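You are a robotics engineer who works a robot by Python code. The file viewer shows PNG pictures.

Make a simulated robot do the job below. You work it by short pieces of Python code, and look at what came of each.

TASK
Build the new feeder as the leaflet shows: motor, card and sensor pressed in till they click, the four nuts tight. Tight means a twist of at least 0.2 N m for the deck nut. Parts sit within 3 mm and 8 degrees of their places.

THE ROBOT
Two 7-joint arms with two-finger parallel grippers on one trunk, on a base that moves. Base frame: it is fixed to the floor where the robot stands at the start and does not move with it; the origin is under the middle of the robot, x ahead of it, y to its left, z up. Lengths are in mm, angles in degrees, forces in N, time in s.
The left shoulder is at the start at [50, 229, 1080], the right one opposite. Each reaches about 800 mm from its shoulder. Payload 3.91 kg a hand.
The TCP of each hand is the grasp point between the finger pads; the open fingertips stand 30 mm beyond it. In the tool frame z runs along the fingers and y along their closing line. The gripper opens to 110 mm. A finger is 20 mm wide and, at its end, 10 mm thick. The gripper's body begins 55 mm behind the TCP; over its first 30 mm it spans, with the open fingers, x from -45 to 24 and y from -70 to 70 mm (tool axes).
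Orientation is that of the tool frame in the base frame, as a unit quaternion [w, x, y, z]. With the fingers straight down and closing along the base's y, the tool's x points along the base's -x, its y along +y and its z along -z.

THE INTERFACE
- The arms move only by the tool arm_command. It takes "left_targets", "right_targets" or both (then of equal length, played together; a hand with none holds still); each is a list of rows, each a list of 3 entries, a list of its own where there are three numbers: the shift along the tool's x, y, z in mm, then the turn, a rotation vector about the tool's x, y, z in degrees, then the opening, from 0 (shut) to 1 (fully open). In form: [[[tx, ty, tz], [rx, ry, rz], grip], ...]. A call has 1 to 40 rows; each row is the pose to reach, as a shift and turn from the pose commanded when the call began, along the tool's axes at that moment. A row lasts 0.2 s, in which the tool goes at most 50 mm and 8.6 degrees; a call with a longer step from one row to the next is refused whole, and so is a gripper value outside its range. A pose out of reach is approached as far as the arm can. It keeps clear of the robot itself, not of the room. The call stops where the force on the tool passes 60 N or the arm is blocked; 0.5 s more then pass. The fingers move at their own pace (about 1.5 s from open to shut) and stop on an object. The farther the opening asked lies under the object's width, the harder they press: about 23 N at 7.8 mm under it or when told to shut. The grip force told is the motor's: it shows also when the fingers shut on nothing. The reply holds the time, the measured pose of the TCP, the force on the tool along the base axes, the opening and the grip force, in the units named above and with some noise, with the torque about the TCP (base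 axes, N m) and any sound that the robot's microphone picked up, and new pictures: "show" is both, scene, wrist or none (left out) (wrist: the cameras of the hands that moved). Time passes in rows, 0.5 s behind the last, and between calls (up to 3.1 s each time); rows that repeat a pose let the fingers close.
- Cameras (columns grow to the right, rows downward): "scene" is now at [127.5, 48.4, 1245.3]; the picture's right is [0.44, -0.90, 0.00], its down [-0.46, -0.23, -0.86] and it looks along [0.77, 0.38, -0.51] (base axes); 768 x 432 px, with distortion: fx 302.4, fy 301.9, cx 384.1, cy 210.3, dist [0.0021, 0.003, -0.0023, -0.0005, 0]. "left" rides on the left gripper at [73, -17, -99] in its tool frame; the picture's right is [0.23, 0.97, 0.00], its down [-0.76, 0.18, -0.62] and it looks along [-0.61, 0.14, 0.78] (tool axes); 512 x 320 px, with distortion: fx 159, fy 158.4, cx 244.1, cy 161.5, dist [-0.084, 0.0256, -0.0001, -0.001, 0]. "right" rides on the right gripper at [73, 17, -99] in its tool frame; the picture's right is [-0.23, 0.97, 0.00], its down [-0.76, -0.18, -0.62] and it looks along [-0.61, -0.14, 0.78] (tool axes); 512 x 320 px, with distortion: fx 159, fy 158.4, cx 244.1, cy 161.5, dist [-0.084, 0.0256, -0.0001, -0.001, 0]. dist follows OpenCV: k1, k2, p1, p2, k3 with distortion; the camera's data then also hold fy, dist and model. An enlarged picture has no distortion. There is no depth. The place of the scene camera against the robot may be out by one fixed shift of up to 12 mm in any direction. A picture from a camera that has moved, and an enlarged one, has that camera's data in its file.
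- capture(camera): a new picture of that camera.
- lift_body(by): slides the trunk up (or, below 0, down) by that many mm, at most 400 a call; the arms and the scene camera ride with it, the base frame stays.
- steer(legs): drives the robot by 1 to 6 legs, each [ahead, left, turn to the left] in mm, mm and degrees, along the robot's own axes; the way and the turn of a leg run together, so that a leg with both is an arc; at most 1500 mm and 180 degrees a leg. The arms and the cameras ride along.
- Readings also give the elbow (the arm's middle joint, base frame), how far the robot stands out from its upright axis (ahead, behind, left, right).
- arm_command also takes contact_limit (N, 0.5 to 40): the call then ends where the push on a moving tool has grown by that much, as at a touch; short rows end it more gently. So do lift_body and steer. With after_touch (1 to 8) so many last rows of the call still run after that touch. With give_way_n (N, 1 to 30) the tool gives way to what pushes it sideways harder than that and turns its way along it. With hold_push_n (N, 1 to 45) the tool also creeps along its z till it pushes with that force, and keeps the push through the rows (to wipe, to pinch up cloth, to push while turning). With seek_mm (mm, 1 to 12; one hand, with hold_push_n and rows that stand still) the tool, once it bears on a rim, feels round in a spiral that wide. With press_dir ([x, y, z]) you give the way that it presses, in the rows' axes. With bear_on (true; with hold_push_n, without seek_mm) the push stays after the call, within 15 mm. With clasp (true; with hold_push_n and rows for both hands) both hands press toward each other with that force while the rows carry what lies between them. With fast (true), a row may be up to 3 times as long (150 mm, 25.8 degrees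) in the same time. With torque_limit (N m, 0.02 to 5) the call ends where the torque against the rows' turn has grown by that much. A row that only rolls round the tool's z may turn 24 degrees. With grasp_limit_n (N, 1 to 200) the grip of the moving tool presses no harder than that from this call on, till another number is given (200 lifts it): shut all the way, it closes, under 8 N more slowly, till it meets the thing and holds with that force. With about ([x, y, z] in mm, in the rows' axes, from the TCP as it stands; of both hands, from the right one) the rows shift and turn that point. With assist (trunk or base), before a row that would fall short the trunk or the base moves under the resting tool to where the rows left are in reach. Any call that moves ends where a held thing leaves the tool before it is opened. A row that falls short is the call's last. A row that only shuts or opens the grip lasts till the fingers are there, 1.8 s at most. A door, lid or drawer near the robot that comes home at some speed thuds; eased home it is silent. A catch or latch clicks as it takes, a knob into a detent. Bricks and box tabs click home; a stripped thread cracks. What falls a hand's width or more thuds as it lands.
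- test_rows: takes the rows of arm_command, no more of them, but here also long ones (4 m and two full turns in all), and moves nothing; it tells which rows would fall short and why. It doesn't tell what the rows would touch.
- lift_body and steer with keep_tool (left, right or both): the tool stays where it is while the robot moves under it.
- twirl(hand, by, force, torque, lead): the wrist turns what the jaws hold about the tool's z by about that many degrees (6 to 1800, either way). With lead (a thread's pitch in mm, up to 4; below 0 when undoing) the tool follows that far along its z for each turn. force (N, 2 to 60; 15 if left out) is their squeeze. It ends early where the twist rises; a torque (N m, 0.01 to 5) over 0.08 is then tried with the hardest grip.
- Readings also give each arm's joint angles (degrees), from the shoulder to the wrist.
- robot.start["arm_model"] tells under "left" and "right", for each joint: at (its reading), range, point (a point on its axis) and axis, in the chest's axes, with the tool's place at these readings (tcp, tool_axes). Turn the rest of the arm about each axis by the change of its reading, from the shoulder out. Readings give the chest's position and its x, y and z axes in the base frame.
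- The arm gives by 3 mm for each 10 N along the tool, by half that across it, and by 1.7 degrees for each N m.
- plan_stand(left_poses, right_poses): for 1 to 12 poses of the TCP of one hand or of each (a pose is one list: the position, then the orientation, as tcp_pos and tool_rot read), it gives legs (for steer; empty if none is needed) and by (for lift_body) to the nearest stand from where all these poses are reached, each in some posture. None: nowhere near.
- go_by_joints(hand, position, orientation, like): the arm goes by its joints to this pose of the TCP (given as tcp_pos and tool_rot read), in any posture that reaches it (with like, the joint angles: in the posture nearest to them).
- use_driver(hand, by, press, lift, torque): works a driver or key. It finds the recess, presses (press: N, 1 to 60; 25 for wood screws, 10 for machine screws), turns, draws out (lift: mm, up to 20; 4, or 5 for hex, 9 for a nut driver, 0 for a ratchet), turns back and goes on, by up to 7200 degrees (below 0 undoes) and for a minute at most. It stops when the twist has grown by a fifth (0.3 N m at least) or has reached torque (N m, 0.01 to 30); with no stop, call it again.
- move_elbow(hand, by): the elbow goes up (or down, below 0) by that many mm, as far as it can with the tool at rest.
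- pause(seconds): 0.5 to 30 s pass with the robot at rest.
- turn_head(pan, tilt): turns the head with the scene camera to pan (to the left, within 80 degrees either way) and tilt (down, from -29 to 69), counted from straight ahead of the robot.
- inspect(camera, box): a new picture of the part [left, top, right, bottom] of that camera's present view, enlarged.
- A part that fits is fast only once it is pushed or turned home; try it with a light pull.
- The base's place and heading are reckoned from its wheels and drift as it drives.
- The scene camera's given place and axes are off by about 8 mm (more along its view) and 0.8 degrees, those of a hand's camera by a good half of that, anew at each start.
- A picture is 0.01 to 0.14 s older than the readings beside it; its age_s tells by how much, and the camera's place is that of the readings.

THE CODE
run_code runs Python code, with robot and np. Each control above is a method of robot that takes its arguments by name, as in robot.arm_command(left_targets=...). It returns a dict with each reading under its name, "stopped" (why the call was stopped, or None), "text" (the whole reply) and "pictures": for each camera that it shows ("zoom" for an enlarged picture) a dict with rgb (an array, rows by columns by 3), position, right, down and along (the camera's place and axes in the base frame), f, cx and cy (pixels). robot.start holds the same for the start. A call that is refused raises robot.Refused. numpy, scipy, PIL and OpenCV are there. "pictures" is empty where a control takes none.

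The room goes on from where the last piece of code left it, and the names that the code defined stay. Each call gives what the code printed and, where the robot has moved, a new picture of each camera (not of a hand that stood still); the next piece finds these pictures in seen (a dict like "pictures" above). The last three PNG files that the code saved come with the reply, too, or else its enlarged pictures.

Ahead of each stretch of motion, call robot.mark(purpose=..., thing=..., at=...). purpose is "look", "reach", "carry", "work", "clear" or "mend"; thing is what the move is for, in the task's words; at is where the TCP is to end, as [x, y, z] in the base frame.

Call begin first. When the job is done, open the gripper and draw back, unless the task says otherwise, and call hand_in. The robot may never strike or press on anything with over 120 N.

Request:
begin()

```text
The code runs in /workdir/runs/start0.
time: 0.0
left_tcp_pos: [319.5, 150.8, 1148.2]
left_tool_rot: [0.0, 0.0, 1.0, 0.0]
left_contact_force: [-0.8, -0.6, -0.5]
left_wrist_torque: [-0.01, -0.01, -0.01]
left_grip_width: 109.9
left_grasp_force: 0.0
left_joint angles: [117.1, 39.7, -69.5, 110.2, -54.0, 115.2, -97.1]
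left_elbow: [271.0, 413.7, 1200.4]
right_tcp_pos: [391.4, -142.5, 1076.6]
right_tool_rot: [0.0, 0.0, 1.0, -0.001]
right_contact_force: [-0.1, 0.0, -0.5]
right_wrist_torque: [-0.03, -0.01, 0.06]
right_grip_width: 109.8
right_grasp_force: 0.0
right_joint angles: [106.3, 38.0, -74.7, 106.1, -69.5, 110.0, -106.5]
right_elbow: [292.3, -404.5, 1157.7]
trunk travel left (down, up): [-300.0, 203.0]
robot x, y, heading: [0.1, 0.8, -0.0]
stands out: [436.0, 295.0, 479.0, 470.0]
chest position: [0.0, 0.6, 1079.8]
chest axes: [[1.0, 0.0, 0.0], [0.0, 1.0, 0.0], [0.0, 0.0, 1.0]]
head pan, tilt: [26.2, 30.7]
at 0 s; pictures: scene, right, left
```

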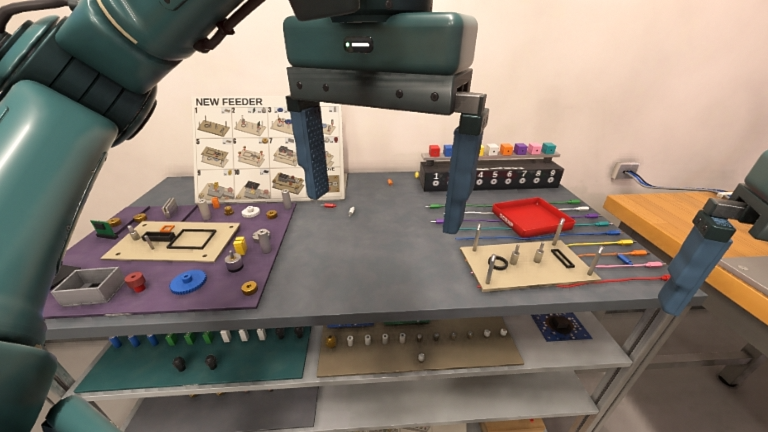

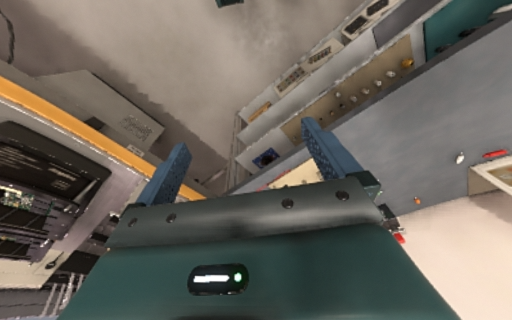

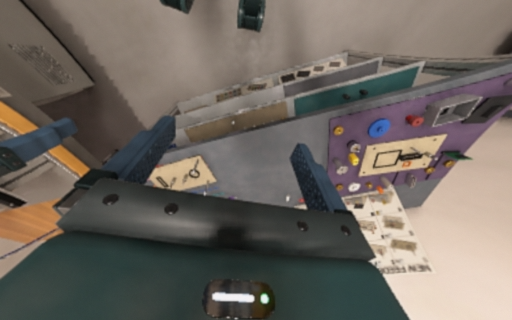

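```python
from PIL import Image
import cv2, json
print(robot.start.keys())
print({k:v for k,v in robot.start['pictures']['scene'].items() if k!='rgb'})
print(robot.start['arm_model'])
def sv(r,name,key='zoom'):
    Image.fromarray(r['pictures'][key]['rgb']).save(name)
r=robot.inspect(camera='scene',box=[185,90,355,205]); sv(r,'a.png'); print(r['text'], r['pictures']['zoom']['rgb'].shape)
r=robot.inspect(camera='scene',box=[40,185,300,320]); sv(r,'b.png')
r=robot.inspect(camera='scene',box=[440,180,700,320]); sv(r,'c.png')
```

```text
dict_keys(['stopped', 'text', 'time', 'left_tcp_pos', 'left_tool_rot', 'left_contact_force', 'left_wrist_torque', 'left_grip_width', 'left_grasp_force', 'left_joint angles', 'left_elbow', 'right_tcp_pos', 'right_tool_rot', 'right_contact_force', 'right_wrist_torque', 'right_grip_width', 'right_grasp_force', 'right_joint angles', 'right_elbow', 'trunk travel left (down, up)', 'robot x, y, heading', 'stands out', 'chest position', 'chest axes', 'head pan, tilt', 'pictures', 'arm_model'])
{'position': array([ 127.5,   48.4, 1245.3]), 'right': array([ 0.4419, -0.8971,  0.    ]), 'down': array([-0.4585, -0.2259, -0.8595]), 'along': array([ 0.771 ,  0.3798, -0.5111]), 'f': 302.4, 'cx': 384.1, 'cy': 210.3, 'fy': 301.9, 'dist': array([ 0.0021,  0.003 , -0.0023, -0.0005,  0.    ]), 'model': 'radial', 'age_s': 0.017}
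{'left': {'at': [117.1, 39.68, -69.53, 110.24, -54.01, 115.16, -97.14], 'range': [[-66.0, 170.0], [-23.0, 147.0], [-147.0, 147.0], [2.0, 144.0], [-164.0, 164.0], [-115.0, 115.0], [-172.0, 172.0]], 'point': [[50.0, 164.6, 0.0], [50.0, 229.0, 0.0], [113.7, 288.4, 32.6], [269.8, 412.5, 120.4], [296.2, 333.4, 171.9], [319.2, 150.3, 258.9], [319.2, 150.2, 203.9]], 'axis': [[0.0, -1.0, 0.0], [-0.4556, 0.0, 0.8902], [-0.6851, -0.6385, -0.3506], [0.6256, -0.2691, -0.7323], [-0.1132, 0.8974, -0.4265], [0.9922, 0.1248, -0.0007], [0.0005, 0.0015, 1.0]], 'slides': [False, False, False, False, False, False, False], 'tcp': [319.1, 150.0, 68.9], 'tool_axes': [[-1.0, -0.0005, 0.0005], [-0.0005, 1.0, -0.0015], [-0.0005, -0.0015, -1.0]]}, 'right': {'at': [106.3, 38.04, -74.68, 106.15, -69.49, 110.02, -106.47], 'range': [[-66.0, 170.0], [-23.0, 147.0], [-147.0, 147.0], [2.0, 144.0], [-164.0, 164.0], [-115.0, 115.0], [-172.0, 172.0]], 'point': [[50.0, -164.6, 0.0], [50.0, -229.0, 0.0], [120.3, -286.3, 20.6], [294.3, -404.8, 76.9], [337.1, -326.0, 116.4], [391.5, -142.2, 186.2], [391.5, -142.2, 131.2]], 'axis': [[0.0, -1.0, 0.0], [0.2807, 0.0, -0.9598], [0.7559, -0.6162, 0.2211], [-0.427, -0.2081, 0.88], [0.2665, 0.901, 0.3423], [-0.9589, 0.2836, 0.0], [0.0, 0.0, -1.0]], 'slides': [False, False, False, False, False, False, False], 'tcp': [391.5, -142.2, -3.8], 'tool_axes': [[-1.0, 0.0001, 0.0], [0.0001, 1.0, 0.0], [0.0, 0.0, -1.0]]}}
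3.78 times; it has an f, cx and cy of its own (435, 768, 3)
at 0 s; pictures: a.png, b.png, c.png
```

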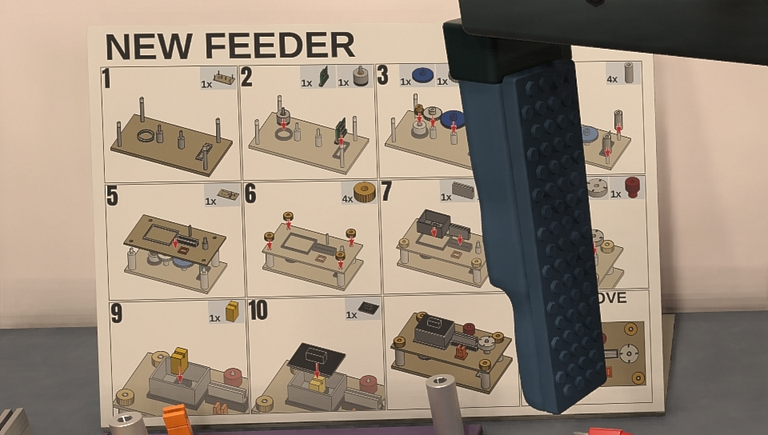

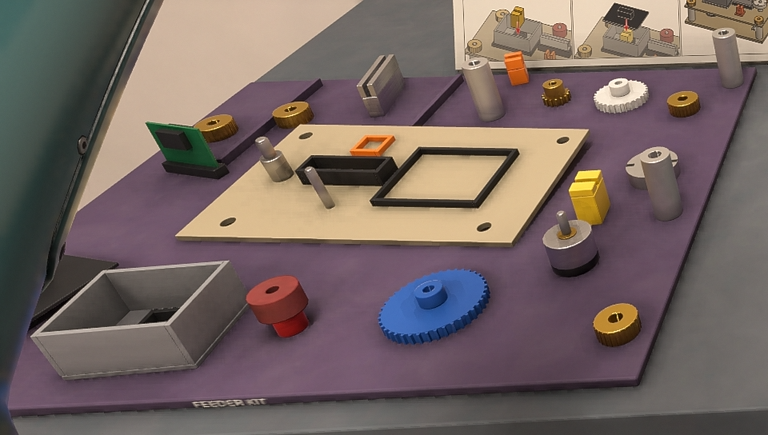

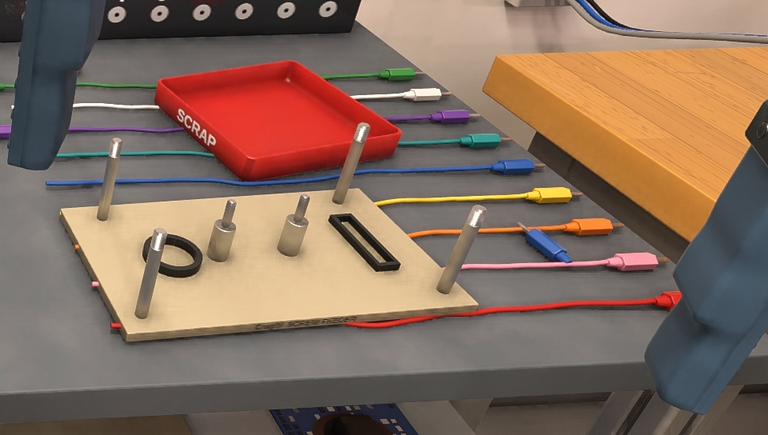

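```python
def zoom(box,name,cam='scene',up=1):
    r=robot.inspect(camera=cam,box=[int(b) for b in box]); p=r['pictures']['zoom']
    im=Image.fromarray(p['rgb'])
    if up!=1: im=im.resize((int(im.width*up),int(im.height*up)),Image.LANCZOS)
    im.save(name); print(name,r['text'][:60]); return p
zoom([190,103,300,140],'a.png',up=2)
zoom([190,135,300,172],'b.png',up=2)
zoom([190,165,310,205],'c.png',up=2)
```

```text
a.png 7.01 times; it has an f, cx and cy of its own
b.png 7.01 times; it has an f, cx and cy of its own
c.png 6.42 times; it has an f, cx and cy of its own
at 0 s; pictures: a.png, b.png, c.png
```

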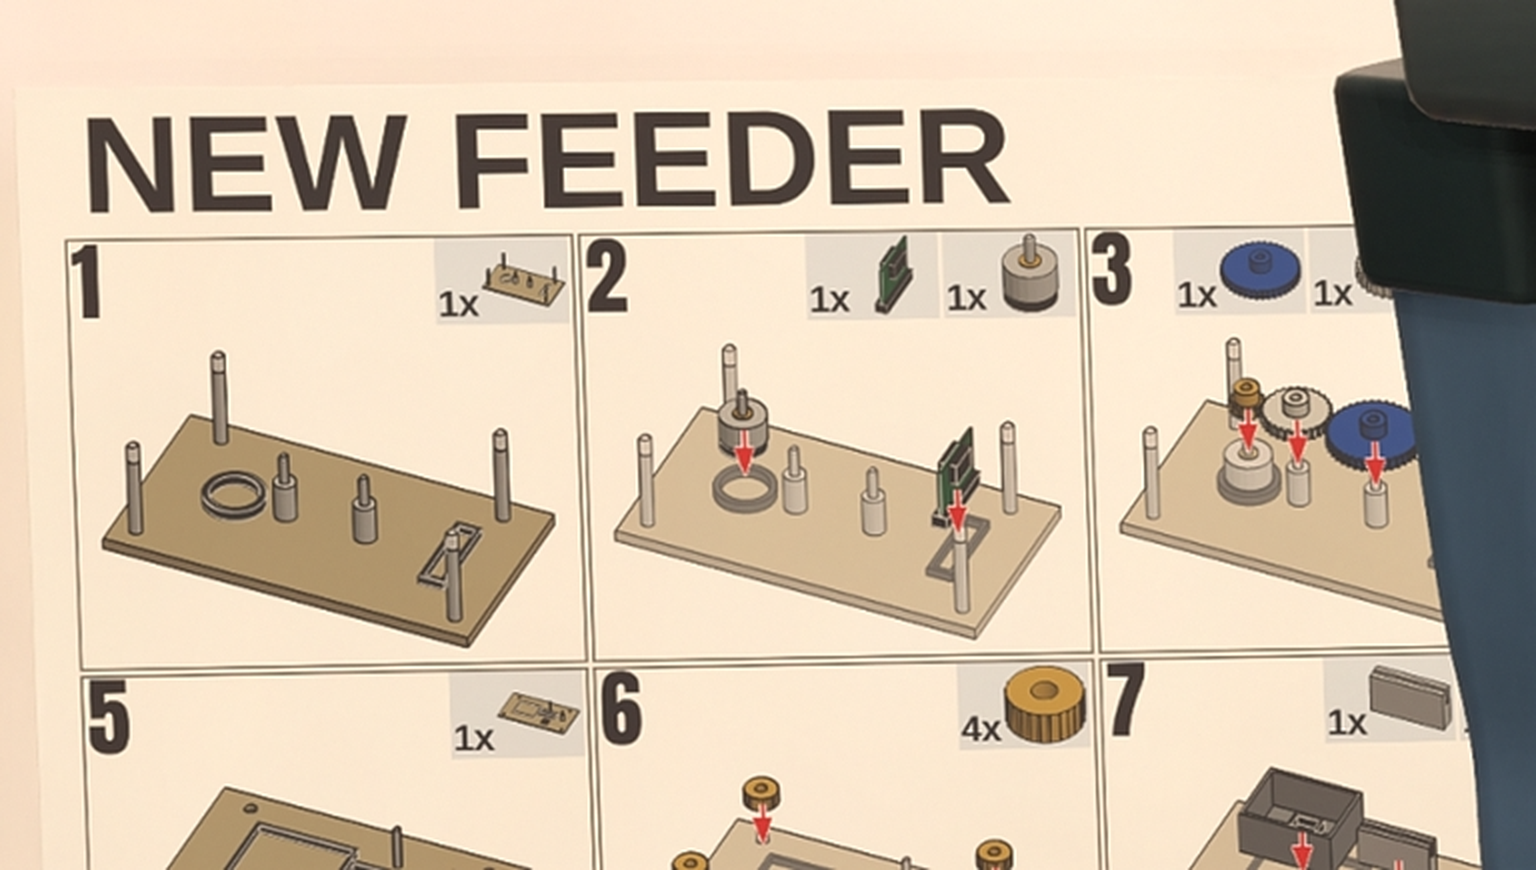

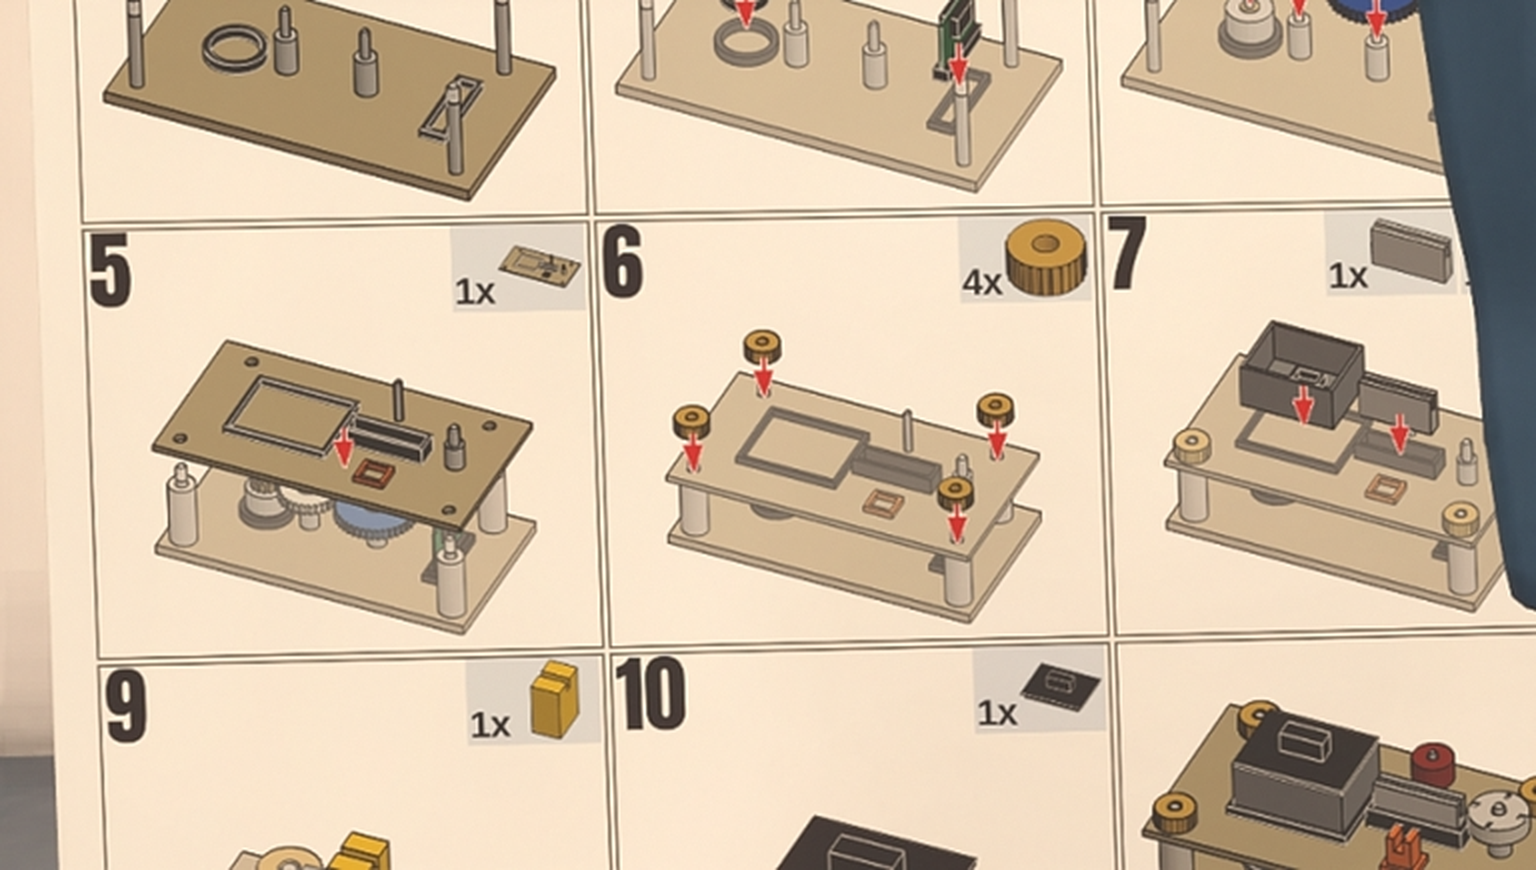

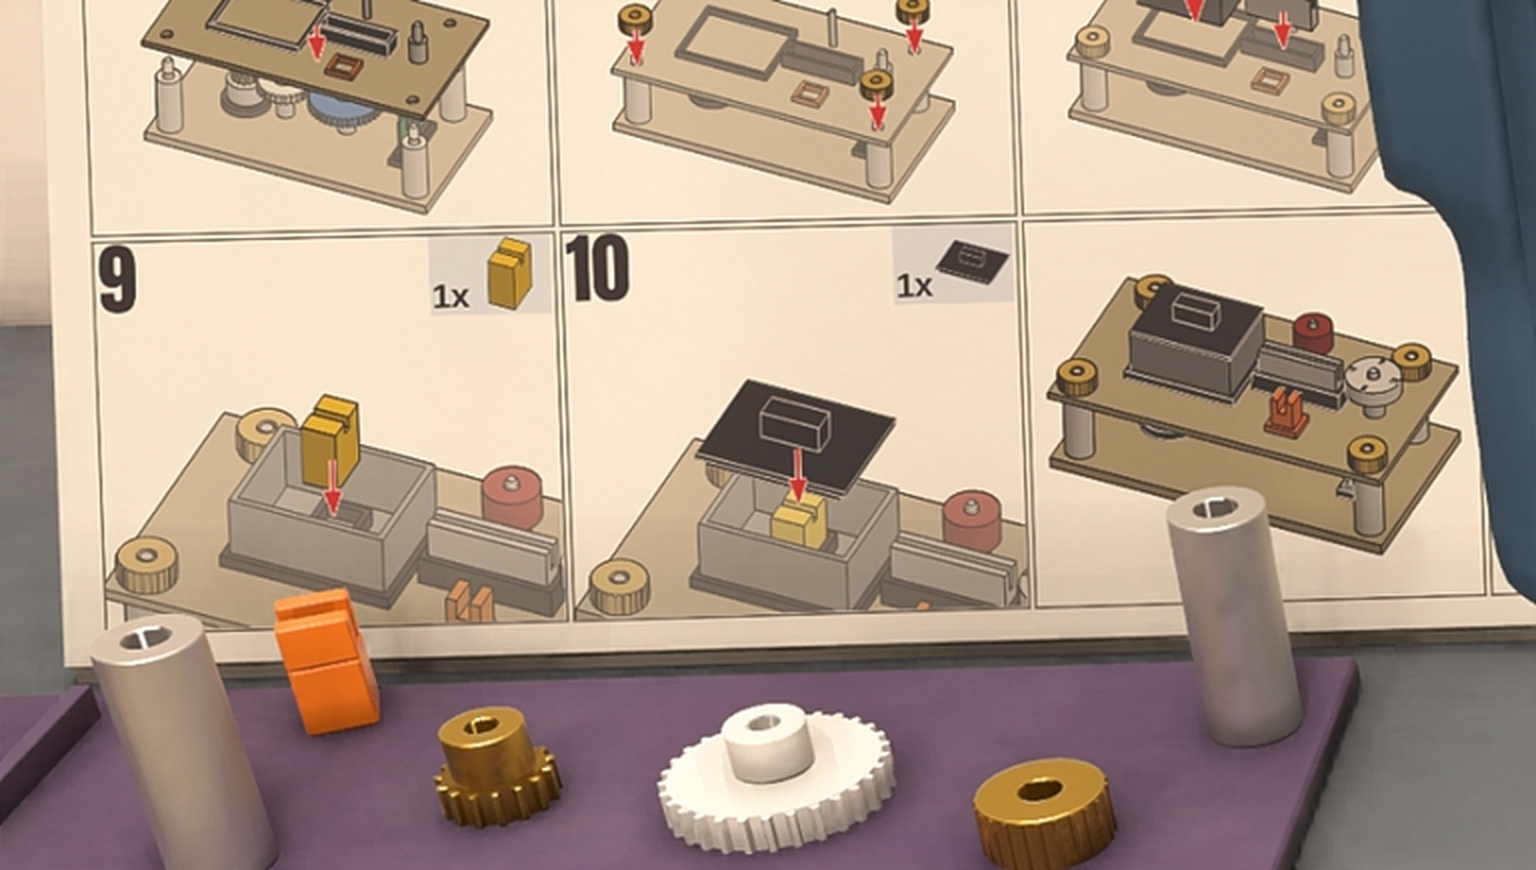

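```python
def ray(p,u,v):
    f=p['f']; fy=p.get('fy',f)
    if p.get('dist') is not None and np.any(p['dist']):
        K=np.array([[f,0,p['cx']],[0,fy,p['cy']],[0,0,1.]])
        x,y=cv2.undistortPointsIter(np.array([[[u,v]]],float),K,np.array(p['dist'],float),None,None,(3,100,1e-9))[0,0]
    else: x,y=(u-p['cx'])/f,(v-p['cy'])/fy
    d=np.array(p['along'])+x*np.array(p['right'])+y*np.array(p['down'])
    return np.array(p['position'],float),d/np.linalg.norm(d)
def onz(p,u,v,z):
    o,d=ray(p,u,v); return o+d*(z-o[2])/d[2]
def proj(p,X):
    X=np.atleast_2d(X)-p['position']
    c=np.stack([X@p['right'],X@p['down'],X@p['along']],1)
    x,y=c[:,0]/c[:,2],c[:,1]/c[:,2]
    if p.get('dist') is not None and np.any(p['dist']):
        k1,k2,p1,p2,k3=p['dist']; r2=x*x+y*y; s=1+k1*r2+k2*r2**2+k3*r2**3
        x,y=x*s+2*p1*x*y+p2*(r2+2*x*x), y*s+p1*(r2+2*y*y)+2*p2*x*y
    return np.stack([p['cx']+p['f']*x,p['cy']+p.get('fy',p['f'])*y],1).squeeze()
def tri(*obs):
    A=np.zeros((3,3));b=np.zeros(3);R=[]
    for p,u,v in obs:
        o,d=ray(p,u,v);M=np.eye(3)-np.outer(d,d);A+=M;b+=M@o;R.append((o,M))
    X=np.linalg.solve(A,b); return X,[round(float(np.linalg.norm(M@(X-o))),2) for o,M in R]
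np.set_printoptions(precision=2,suppress=True,linewidth=160)
L1=zoom([320,80,512,220],'a.png','left',up=1.5)
L2=zoom([340,170,450,280],'b.png','left',up=1.5)
L3=zoom([130,130,230,200],'c.png','left',up=1.5)
print({k:v for k,v in L1.items() if k!='rgb'},L1['rgb'].shape)
```

```text
a.png 2.11 times; it has an f, cx and cy of its own
b.png 2.68 times; it has an f, cx and cy of its own
c.png 4.37 times; it has an f, cx and cy of its own
{'position': array([ 245.3,  131.8, 1247.1]), 'right': array([-0.23,  0.97, -0.  ]), 'down': array([0.76, 0.18, 0.62]), 'along': array([ 0.61,  0.14, -0.78]), 'f': 336.0, 'cx': -116.8, 'cy': 186.1, 'age_s': 0.044} (320, 512, 3)
at 0 s; pictures: a.png, b.png, c.png
```

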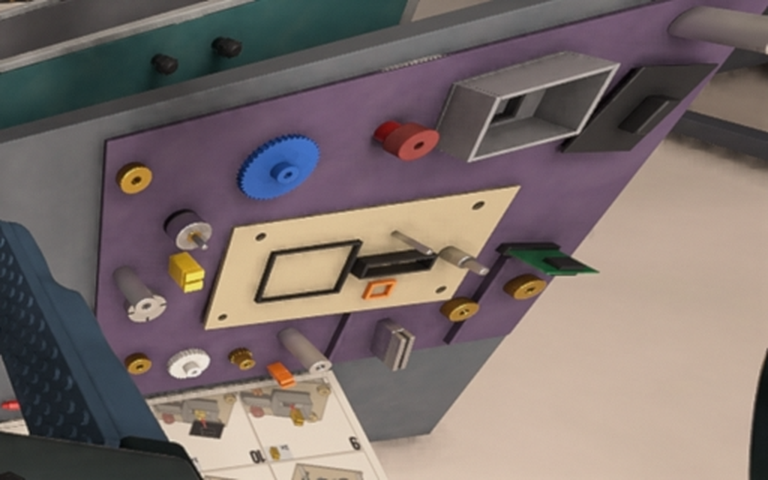

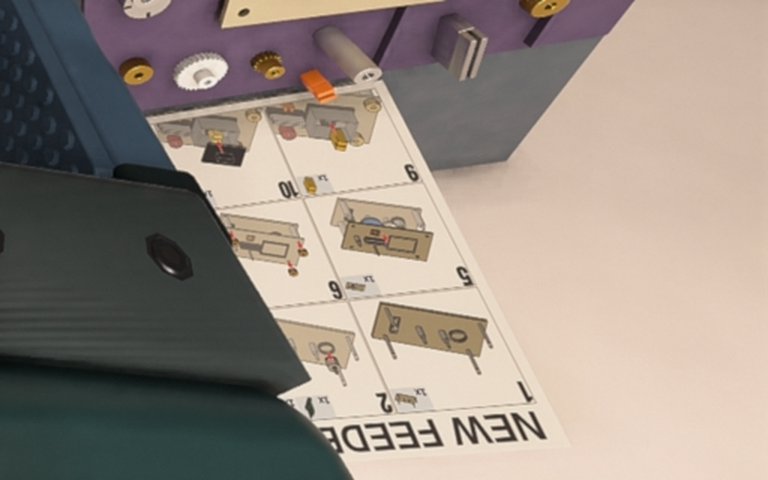

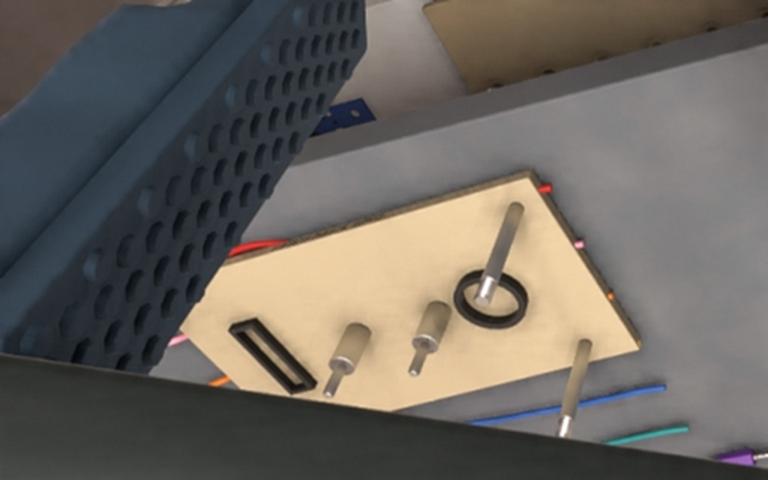

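```python
S1=zoom([40,185,300,320],'a.png'); S2=zoom([440,180,700,320],'b.png')
def l(p,u,v,k=1.5): return (p,(u+.5)/k-.5,(v+.5)/k-.5)
for n,a,b in [('mat FR',(S1,639,380),l(L1,106,139)),('nutFR',(S1,616,317),l(L1,136,180)),('blue',(S1,430,288),l(L1,288,174)),
 ('red',(S1,273,290),l(L1,419,145)),('deckFRhole',(S1,484,227),l(L1,261,236)),('deckFLhole',(S1,228,222),l(L1,478,205)),('deckBRhole',(S1,563,140),l(L1,222,317)),('deckBLhole',(S1,306,135),l(L1,441,289)),
 ('chFL',(S2,127,334),l(L3,531,177)),('chBL',(S2,60,209),l(L3,640,349)),('pin1',(S2,231,201),l(L3,414,373)),('pin2',(S2,305,197),l(L3,329,393))]:
    print(n,*tri(a,b))
```

```text
a.png 2.99 times; it has an f, cx and cy of its own
b.png 2.97 times; it has an f, cx and cy of its own
mat FR [362.26 411.75 825.58] [2.04, 2.04]
nutFR [388.13 454.84 834.26] [2.58, 2.58]
blue [351.56 580.33 836.98] [2.04, 2.04]
red [302.16 657.75 844.63] [1.76, 1.76]
deckFRhole [420.   626.67 820.05] [2.61, 2.61]
deckFLhole [343.76 815.24 812.34] [2.18, 2.18]
deckBRhole [521.06 660.47 825.7 ] [3.35, 3.35]
deckBLhole [434.39 870.45 820.29] [2.59, 2.59]
chFL [571.18  62.75 835.96] [1.62, 1.62]
chBL [672.84 129.92 840.37] [2.42, 2.42]
pin1 [664.4   22.29 889.41] [1.8, 1.8]
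pin2 [691.41 -20.74 888.39] [1.29, 1.29]
at 0 s; pictures: a.png, b.png
```

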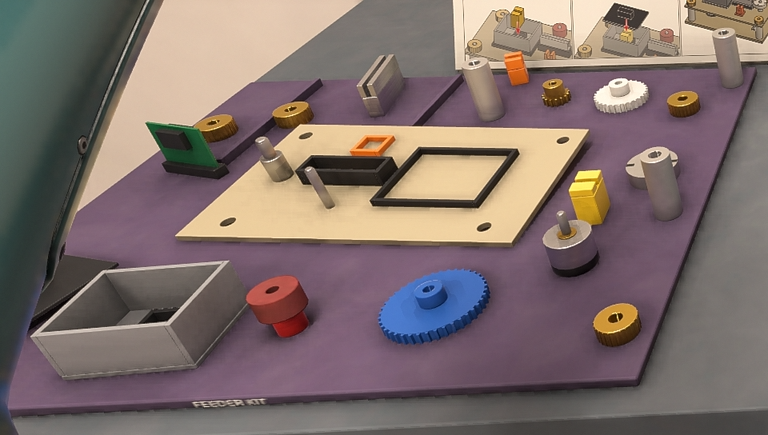

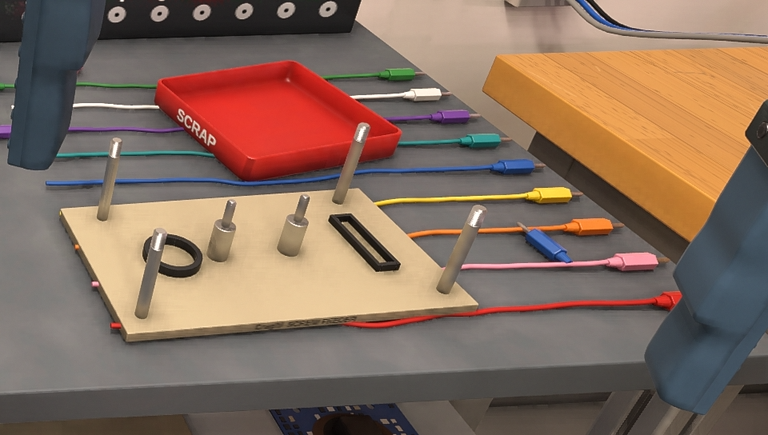

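```python
def topview(p,z,c,ang,w,h,s,name=None,grid=50):
    # image up = direction ang ; right = ang-90
    a=np.radians(ang); fw=np.array([np.cos(a),np.sin(a),0]); rt=np.array([np.sin(a),-np.cos(a),0])
    U,V=np.meshgrid(np.arange(int(w*s))/s-w/2,h/2-np.arange(int(h*s))/s)
    X=np.array([c[0],c[1],z])+U[...,None]*rt+V[...,None]*fw
    uv=proj(p,X.reshape(-1,3)).reshape(*U.shape,2).astype(np.float32)
    im=cv2.remap(p['rgb'],uv[...,0],uv[...,1],cv2.INTER_CUBIC)
    if name: Image.fromarray(im).save(name)
    return im
S0=robot.capture(camera='scene')['pictures']['scene']
topview(S0,828,[600,350],25,1600,800,0.9,'a.png')
for n,uv in [('edgeL',(60,321)),('edgeM',(300,316)),('edgeR',(650,299)),('backL',(168,178)),('backR',(400,172)),('cornerR',(706,295))]:
    print(n,onz(S0,*uv,825))
zoom([0,280,768,432],'b.png',up=2)
zoom([300,100,380,210],'c.png',up=2)
```

```text
edgeL [194.91 684.62 825.  ]
edgeM [379.47 332.93 825.  ]
edgeR [ 690.02 -212.45  825.  ]
backL [ 631.98 1090.53  825.  ]
backR [1018.28  425.98  825.  ]
cornerR [ 746.76 -305.85  825.  ]
b.png 1.01 times; it has an f, cx and cy of its own
c.png 3.96 times; it has an f, cx and cy of its own
at 0 s; pictures: a.png, b.png, c.png
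```

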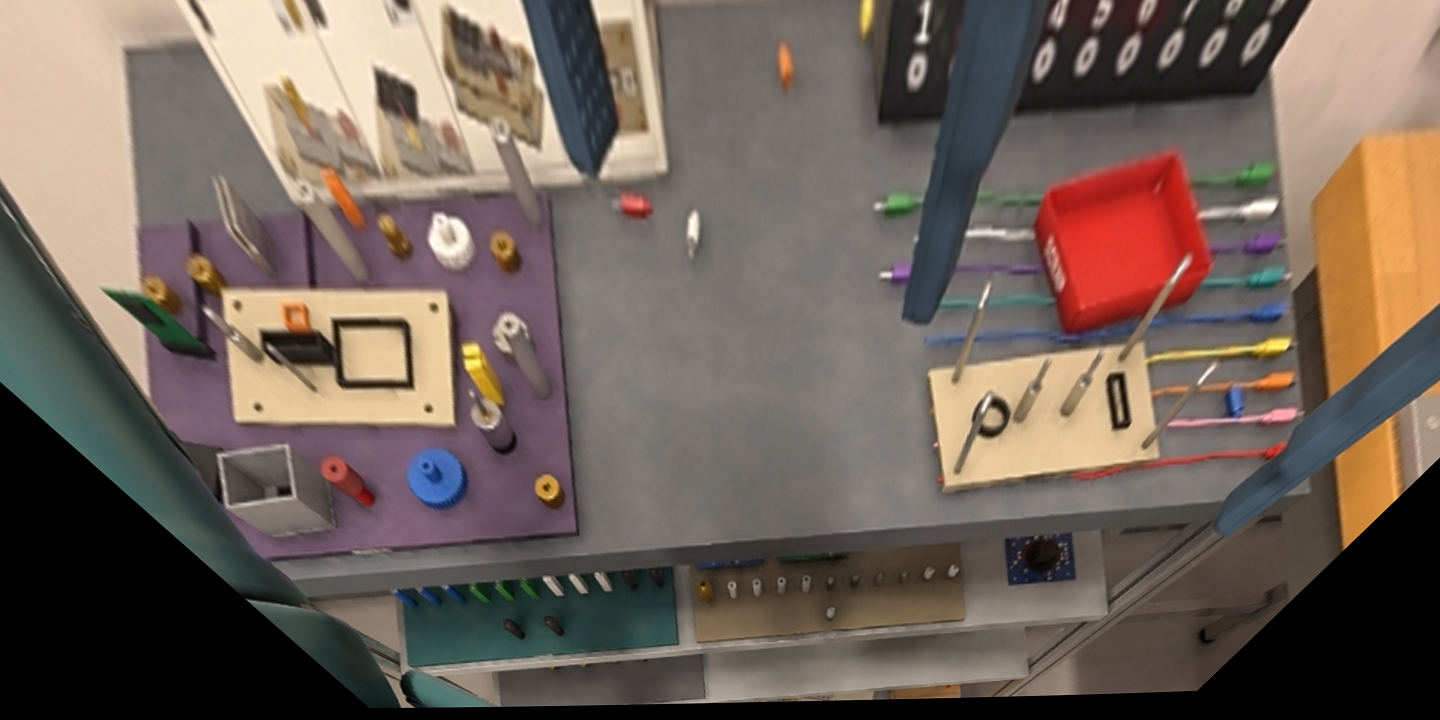

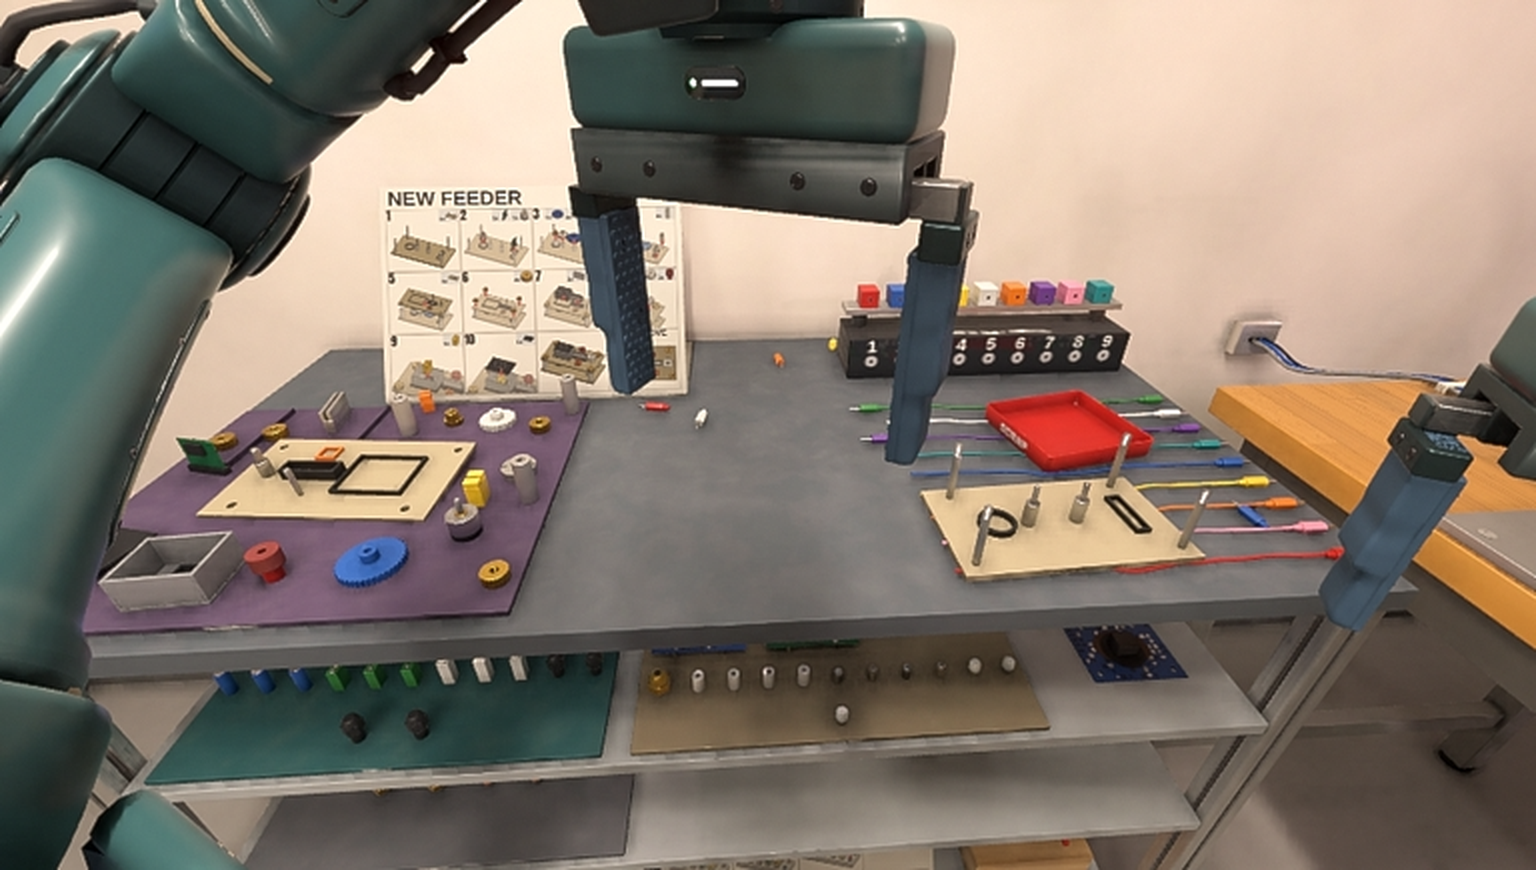

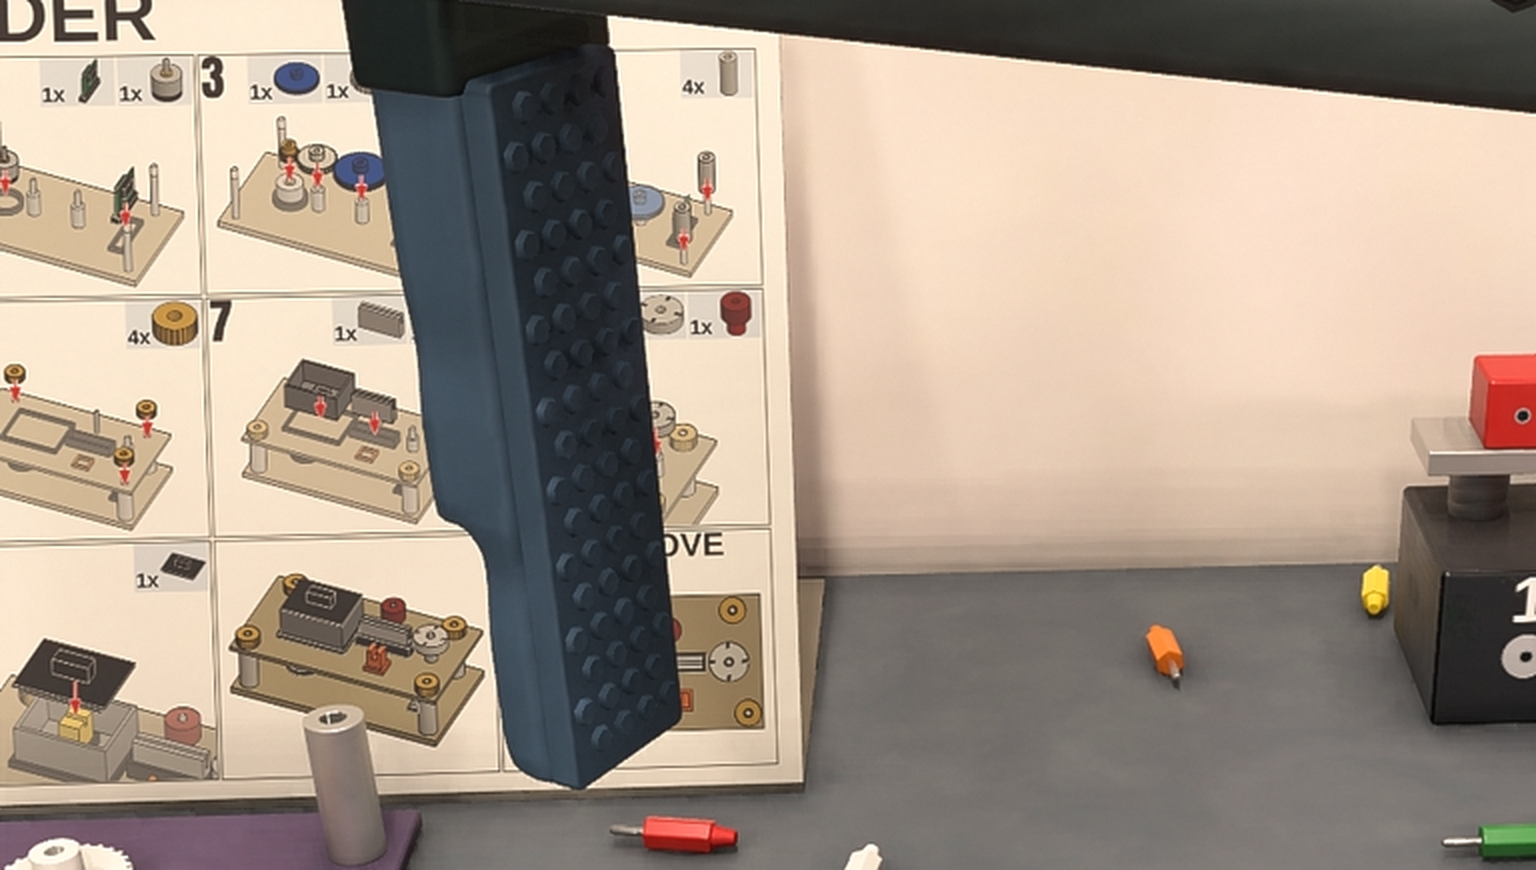

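```python
LB=zoom([130,0,330,125],'a.png','left',up=1.5)
RB=zoom([130,0,330,125],'b.png','right',up=1.5)
from scipy.spatial.transform import Rotation as Rot
def q2R(q): return Rot.from_quat([q[1],q[2],q[3],q[0]]).as_matrix()
def R2q(R):
    x,y,z,w=Rot.from_matrix(R).as_quat(); return [w,x,y,z]
def Rz(a): return Rot.from_euler('z',a,degrees=True).as_matrix()
RD=np.diag([-1.,1,-1])
def down(yaw): return Rz(yaw)@RD
for P in ([652,607,870],[370,900,870]):
    r=robot.plan_stand(left_poses=[[*P,*R2q(down(29))]]); print(r['text'])
```

```text
a.png 2.33 times; it has an f, cx and cy of its own
b.png 2.33 times; it has an f, cx and cy of its own
legs: [[75.0, 225.0, 0.0], [0.0, 0.0, -30.0]]
by: 0.0
legs: [[0.0, 300.0, 0.0]]
by: 0.0
at 0 s; pictures: scene, a.png, b.png
```

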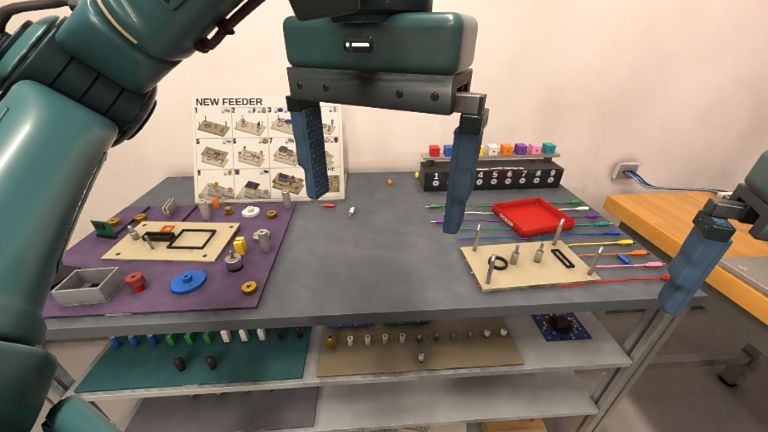

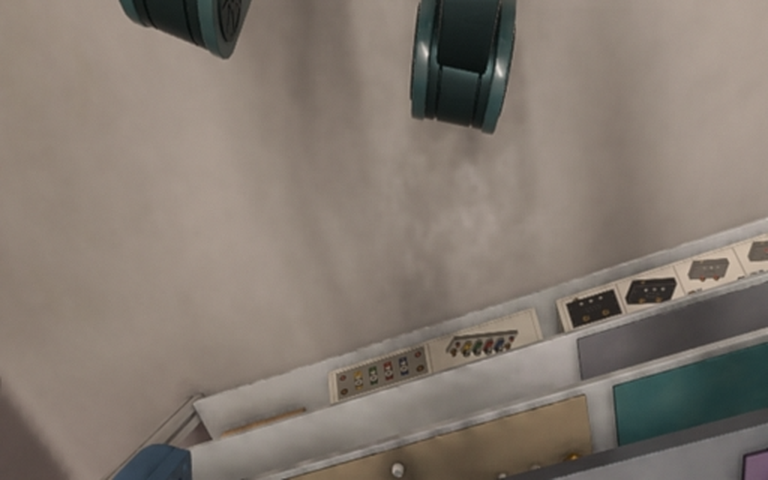

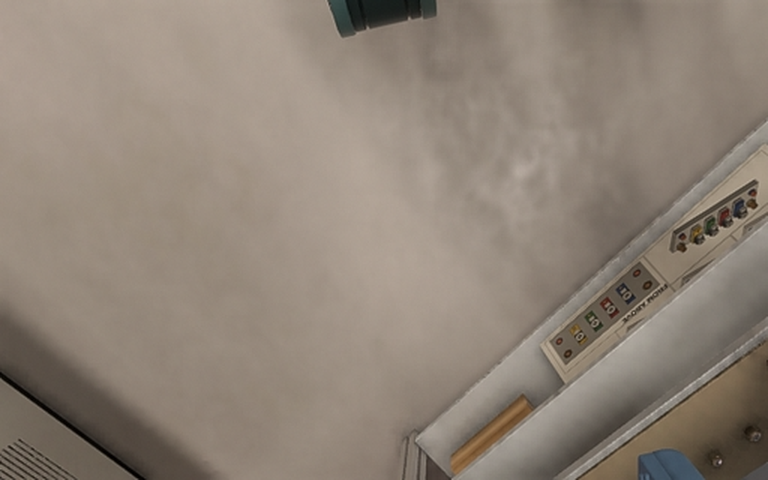

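```python
for z in (50,100):
    print(z,onz(*l(LB,455,128),z),onz(*l(LB,222,57),z),onz(*l(RB,390,28),z))
print('shelf corner',tri(l(LB,195,402),l(RB,417,438)))
AM=robot.start['arm_model']
def fk(side,q,full=False):
    m=AM[side]; R=np.eye(3); t=np.zeros(3); pts=[];axs=[]
    for i in range(7):
        a=np.array(m['axis'][i]);a=a/np.linalg.norm(a);p=np.array(m['point'][i])
        pts.append(R@p+t);axs.append(R@a)
        Ri=Rot.from_rotvec(a*np.radians(q[i]-m['at'][i])).as_matrix()
        t=t+R@(p-Ri@p);R=R@Ri
    P=R@np.array(m['tcp'])+t; T=R@np.array(m['tool_axes']).T
    return (P,T,pts,axs) if full else (P,T)
for s in ('left','right'):
    print(fk(s,AM[s]['at']))
    for e in (2,10,20,30,40,60):
        q=list(AM[s]['at']);q[3]=e;_,_,pts,_=fk(s,q,True);print(e,np.linalg.norm(pts[5]-pts[1]))
```

```text
50 [190.23 147.81  50.  ] [ 191.5 -222.1   50. ] [ 153.78 -151.57   50.  ]
100 [192.53 147.14 100.  ] [ 193.74 -207.32  100.  ] [ 161.05 -150.38  100.  ]
shelf corner (array([ 705.46, -250.4 ,  139.55]), [0.48, 0.48])
(array([319.1, 150. ,  68.9]), array([[-1., -0., -0.],
       [-0.,  1., -0.],
       [ 0., -0., -1.]]))
2 610.5258536410233
10 611.086905859711
20 607.6037818967801
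30 599.4976949936688
40 586.8303898087519
60 548.2321226864822
(array([ 391.5, -142.2,   -3.8]), array([[-1.,  0.,  0.],
       [ 0.,  1.,  0.],
       [ 0.,  0., -1.]]))
2 610.5267441764754
10 611.091914354031
20 607.6139157782816
30 599.5128936039822
40 586.8505545894925
60 548.2617789375327
at 0 s; pictures: none, as the robot has not moved
```

```python
np.set_printoptions(precision=4)
for i in range(4):
    r=robot.capture(camera='left'); p=r['pictures']['left']; print(p['position'],p['right'],p['along'],p['age_s'],list(r.keys()))
print(r['text'])
print(robot.start['pictures']['left']['position'],robot.start['left_tcp_pos'],robot.start['left_tool_rot'])
p=robot.inspect(camera='left',box=[200,100,285,153])['pictures']['zoom'];print({k:v for k,v in p.items() if k!='rgb'},p['rgb'].shape)
p=robot.inspect(camera='scene',box=[500,200,628,272])['pictures']['zoom'];print({k:v for k,v in p.items() if k!='rgb'},p['rgb'].shape)
print([m for m in dir(robot) if not m.startswith('_')])
import os; print(os.listdir('.'),os.cpu_count())
np.set_printoptions(precision=2)
```

```text
[ 245.3  131.8 1247.1] [-0.2271  0.9738 -0.0032] [ 0.6068  0.1389 -0.7827] 0.044 ['stopped', 'text', 'taken', 'pictures']
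[ 245.3  131.8 1247.1] [-0.2271  0.9738 -0.0032] [ 0.6068  0.1389 -0.7827] 0.044 ['stopped', 'text', 'taken', 'pictures']
[ 245.3  131.8 1247.1] [-0.2271  0.9738 -0.0032] [ 0.6068  0.1389 -0.7827] 0.044 ['stopped', 'text', 'taken', 'pictures']
[ 245.3  131.8 1247.1] [-0.2271  0.9738 -0.0032] [ 0.6068  0.1389 -0.7827] 0.044 ['stopped', 'text', 'taken', 'pictures']
taken
[ 245.3  131.8 1247.1] [319.5, 150.8, 1148.2] [0.0, 0.0, 1.0, 0.0]
{'position': array([ 245.3,  131.8, 1247.1]), 'right': array([-0.2271,  0.9738, -0.0032]), 'down': array([0.7618, 0.1797, 0.6225]), 'along': array([ 0.6068,  0.1389, -0.7827]), 'f': 936.8, 'cx': 265.3, 'cy': 370.5, 'age_s': 0.044} (320, 512, 3)
{'position': array([ 127.5,   48.4, 1245.3]), 'right': array([ 0.4419, -0.8971,  0.    ]), 'down': array([-0.4585, -0.2259, -0.8595]), 'along': array([ 0.771 ,  0.3798, -0.5111]), 'f': 1815.5, 'cx': -695.7, 'cy': 61.3, 'age_s': 0.017} (435, 768, 3)
['Refused', 'start']
['now.json', '.link', '.new', 'a.png', '.mark', 'c.png', '.shown', 'printed.txt', 'pics', 'b.png'] 2
at 0 s; pictures: 025_zoom.png, 026_zoom.png
```

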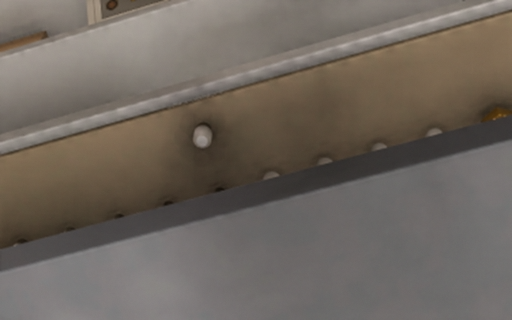

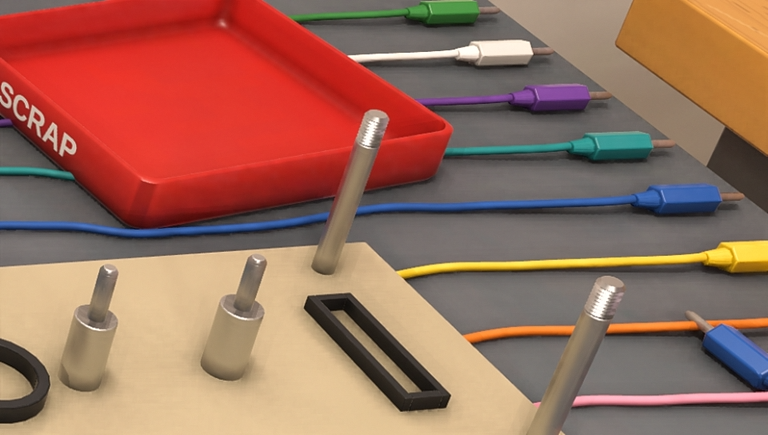

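```python
import time
for s in ('left','right'):
    p=robot.start['pictures'][s]; R=q2R(robot.start[s+'_tool_rot']); 
    print(s,R.T@(p['position']-np.array(robot.start[s+'_tcp_pos'])),np.round(R.T@p['right'],4).tolist(),np.round(R.T@p['down'],4).tolist(),np.round(R.T@p['along'],4).tolist())
t=time.time();p=robot.inspect(camera='scene',box=[470,210,598,282])['pictures']['zoom'];print(time.time()-t)
Image.fromarray(p['rgb']).resize((1536,870),Image.LANCZOS).save('a.png')
zoom([490,250,618,322],'b.png',up=2)
zoom([60,195,188,267],'c.png',up=2)
```

```text
left [ 74.2 -19.  -98.9] [0.2271, 0.9738, 0.0032] [-0.7618, 0.1797, -0.6225] [-0.6068, 0.1389, 0.7827]
right [ 74.2   17.5  -97.54] [-0.227, 0.9739, -0.0027] [-0.7617, -0.1793, -0.6225] [-0.6068, -0.1392, 0.7825]
0.9054291248321533
b.png 6.00 times; it has an f, cx and cy of its own
c.png 6.02 times; it has an f, cx and cy of its own
at 0 s; pictures: a.png, b.png, c.png
```

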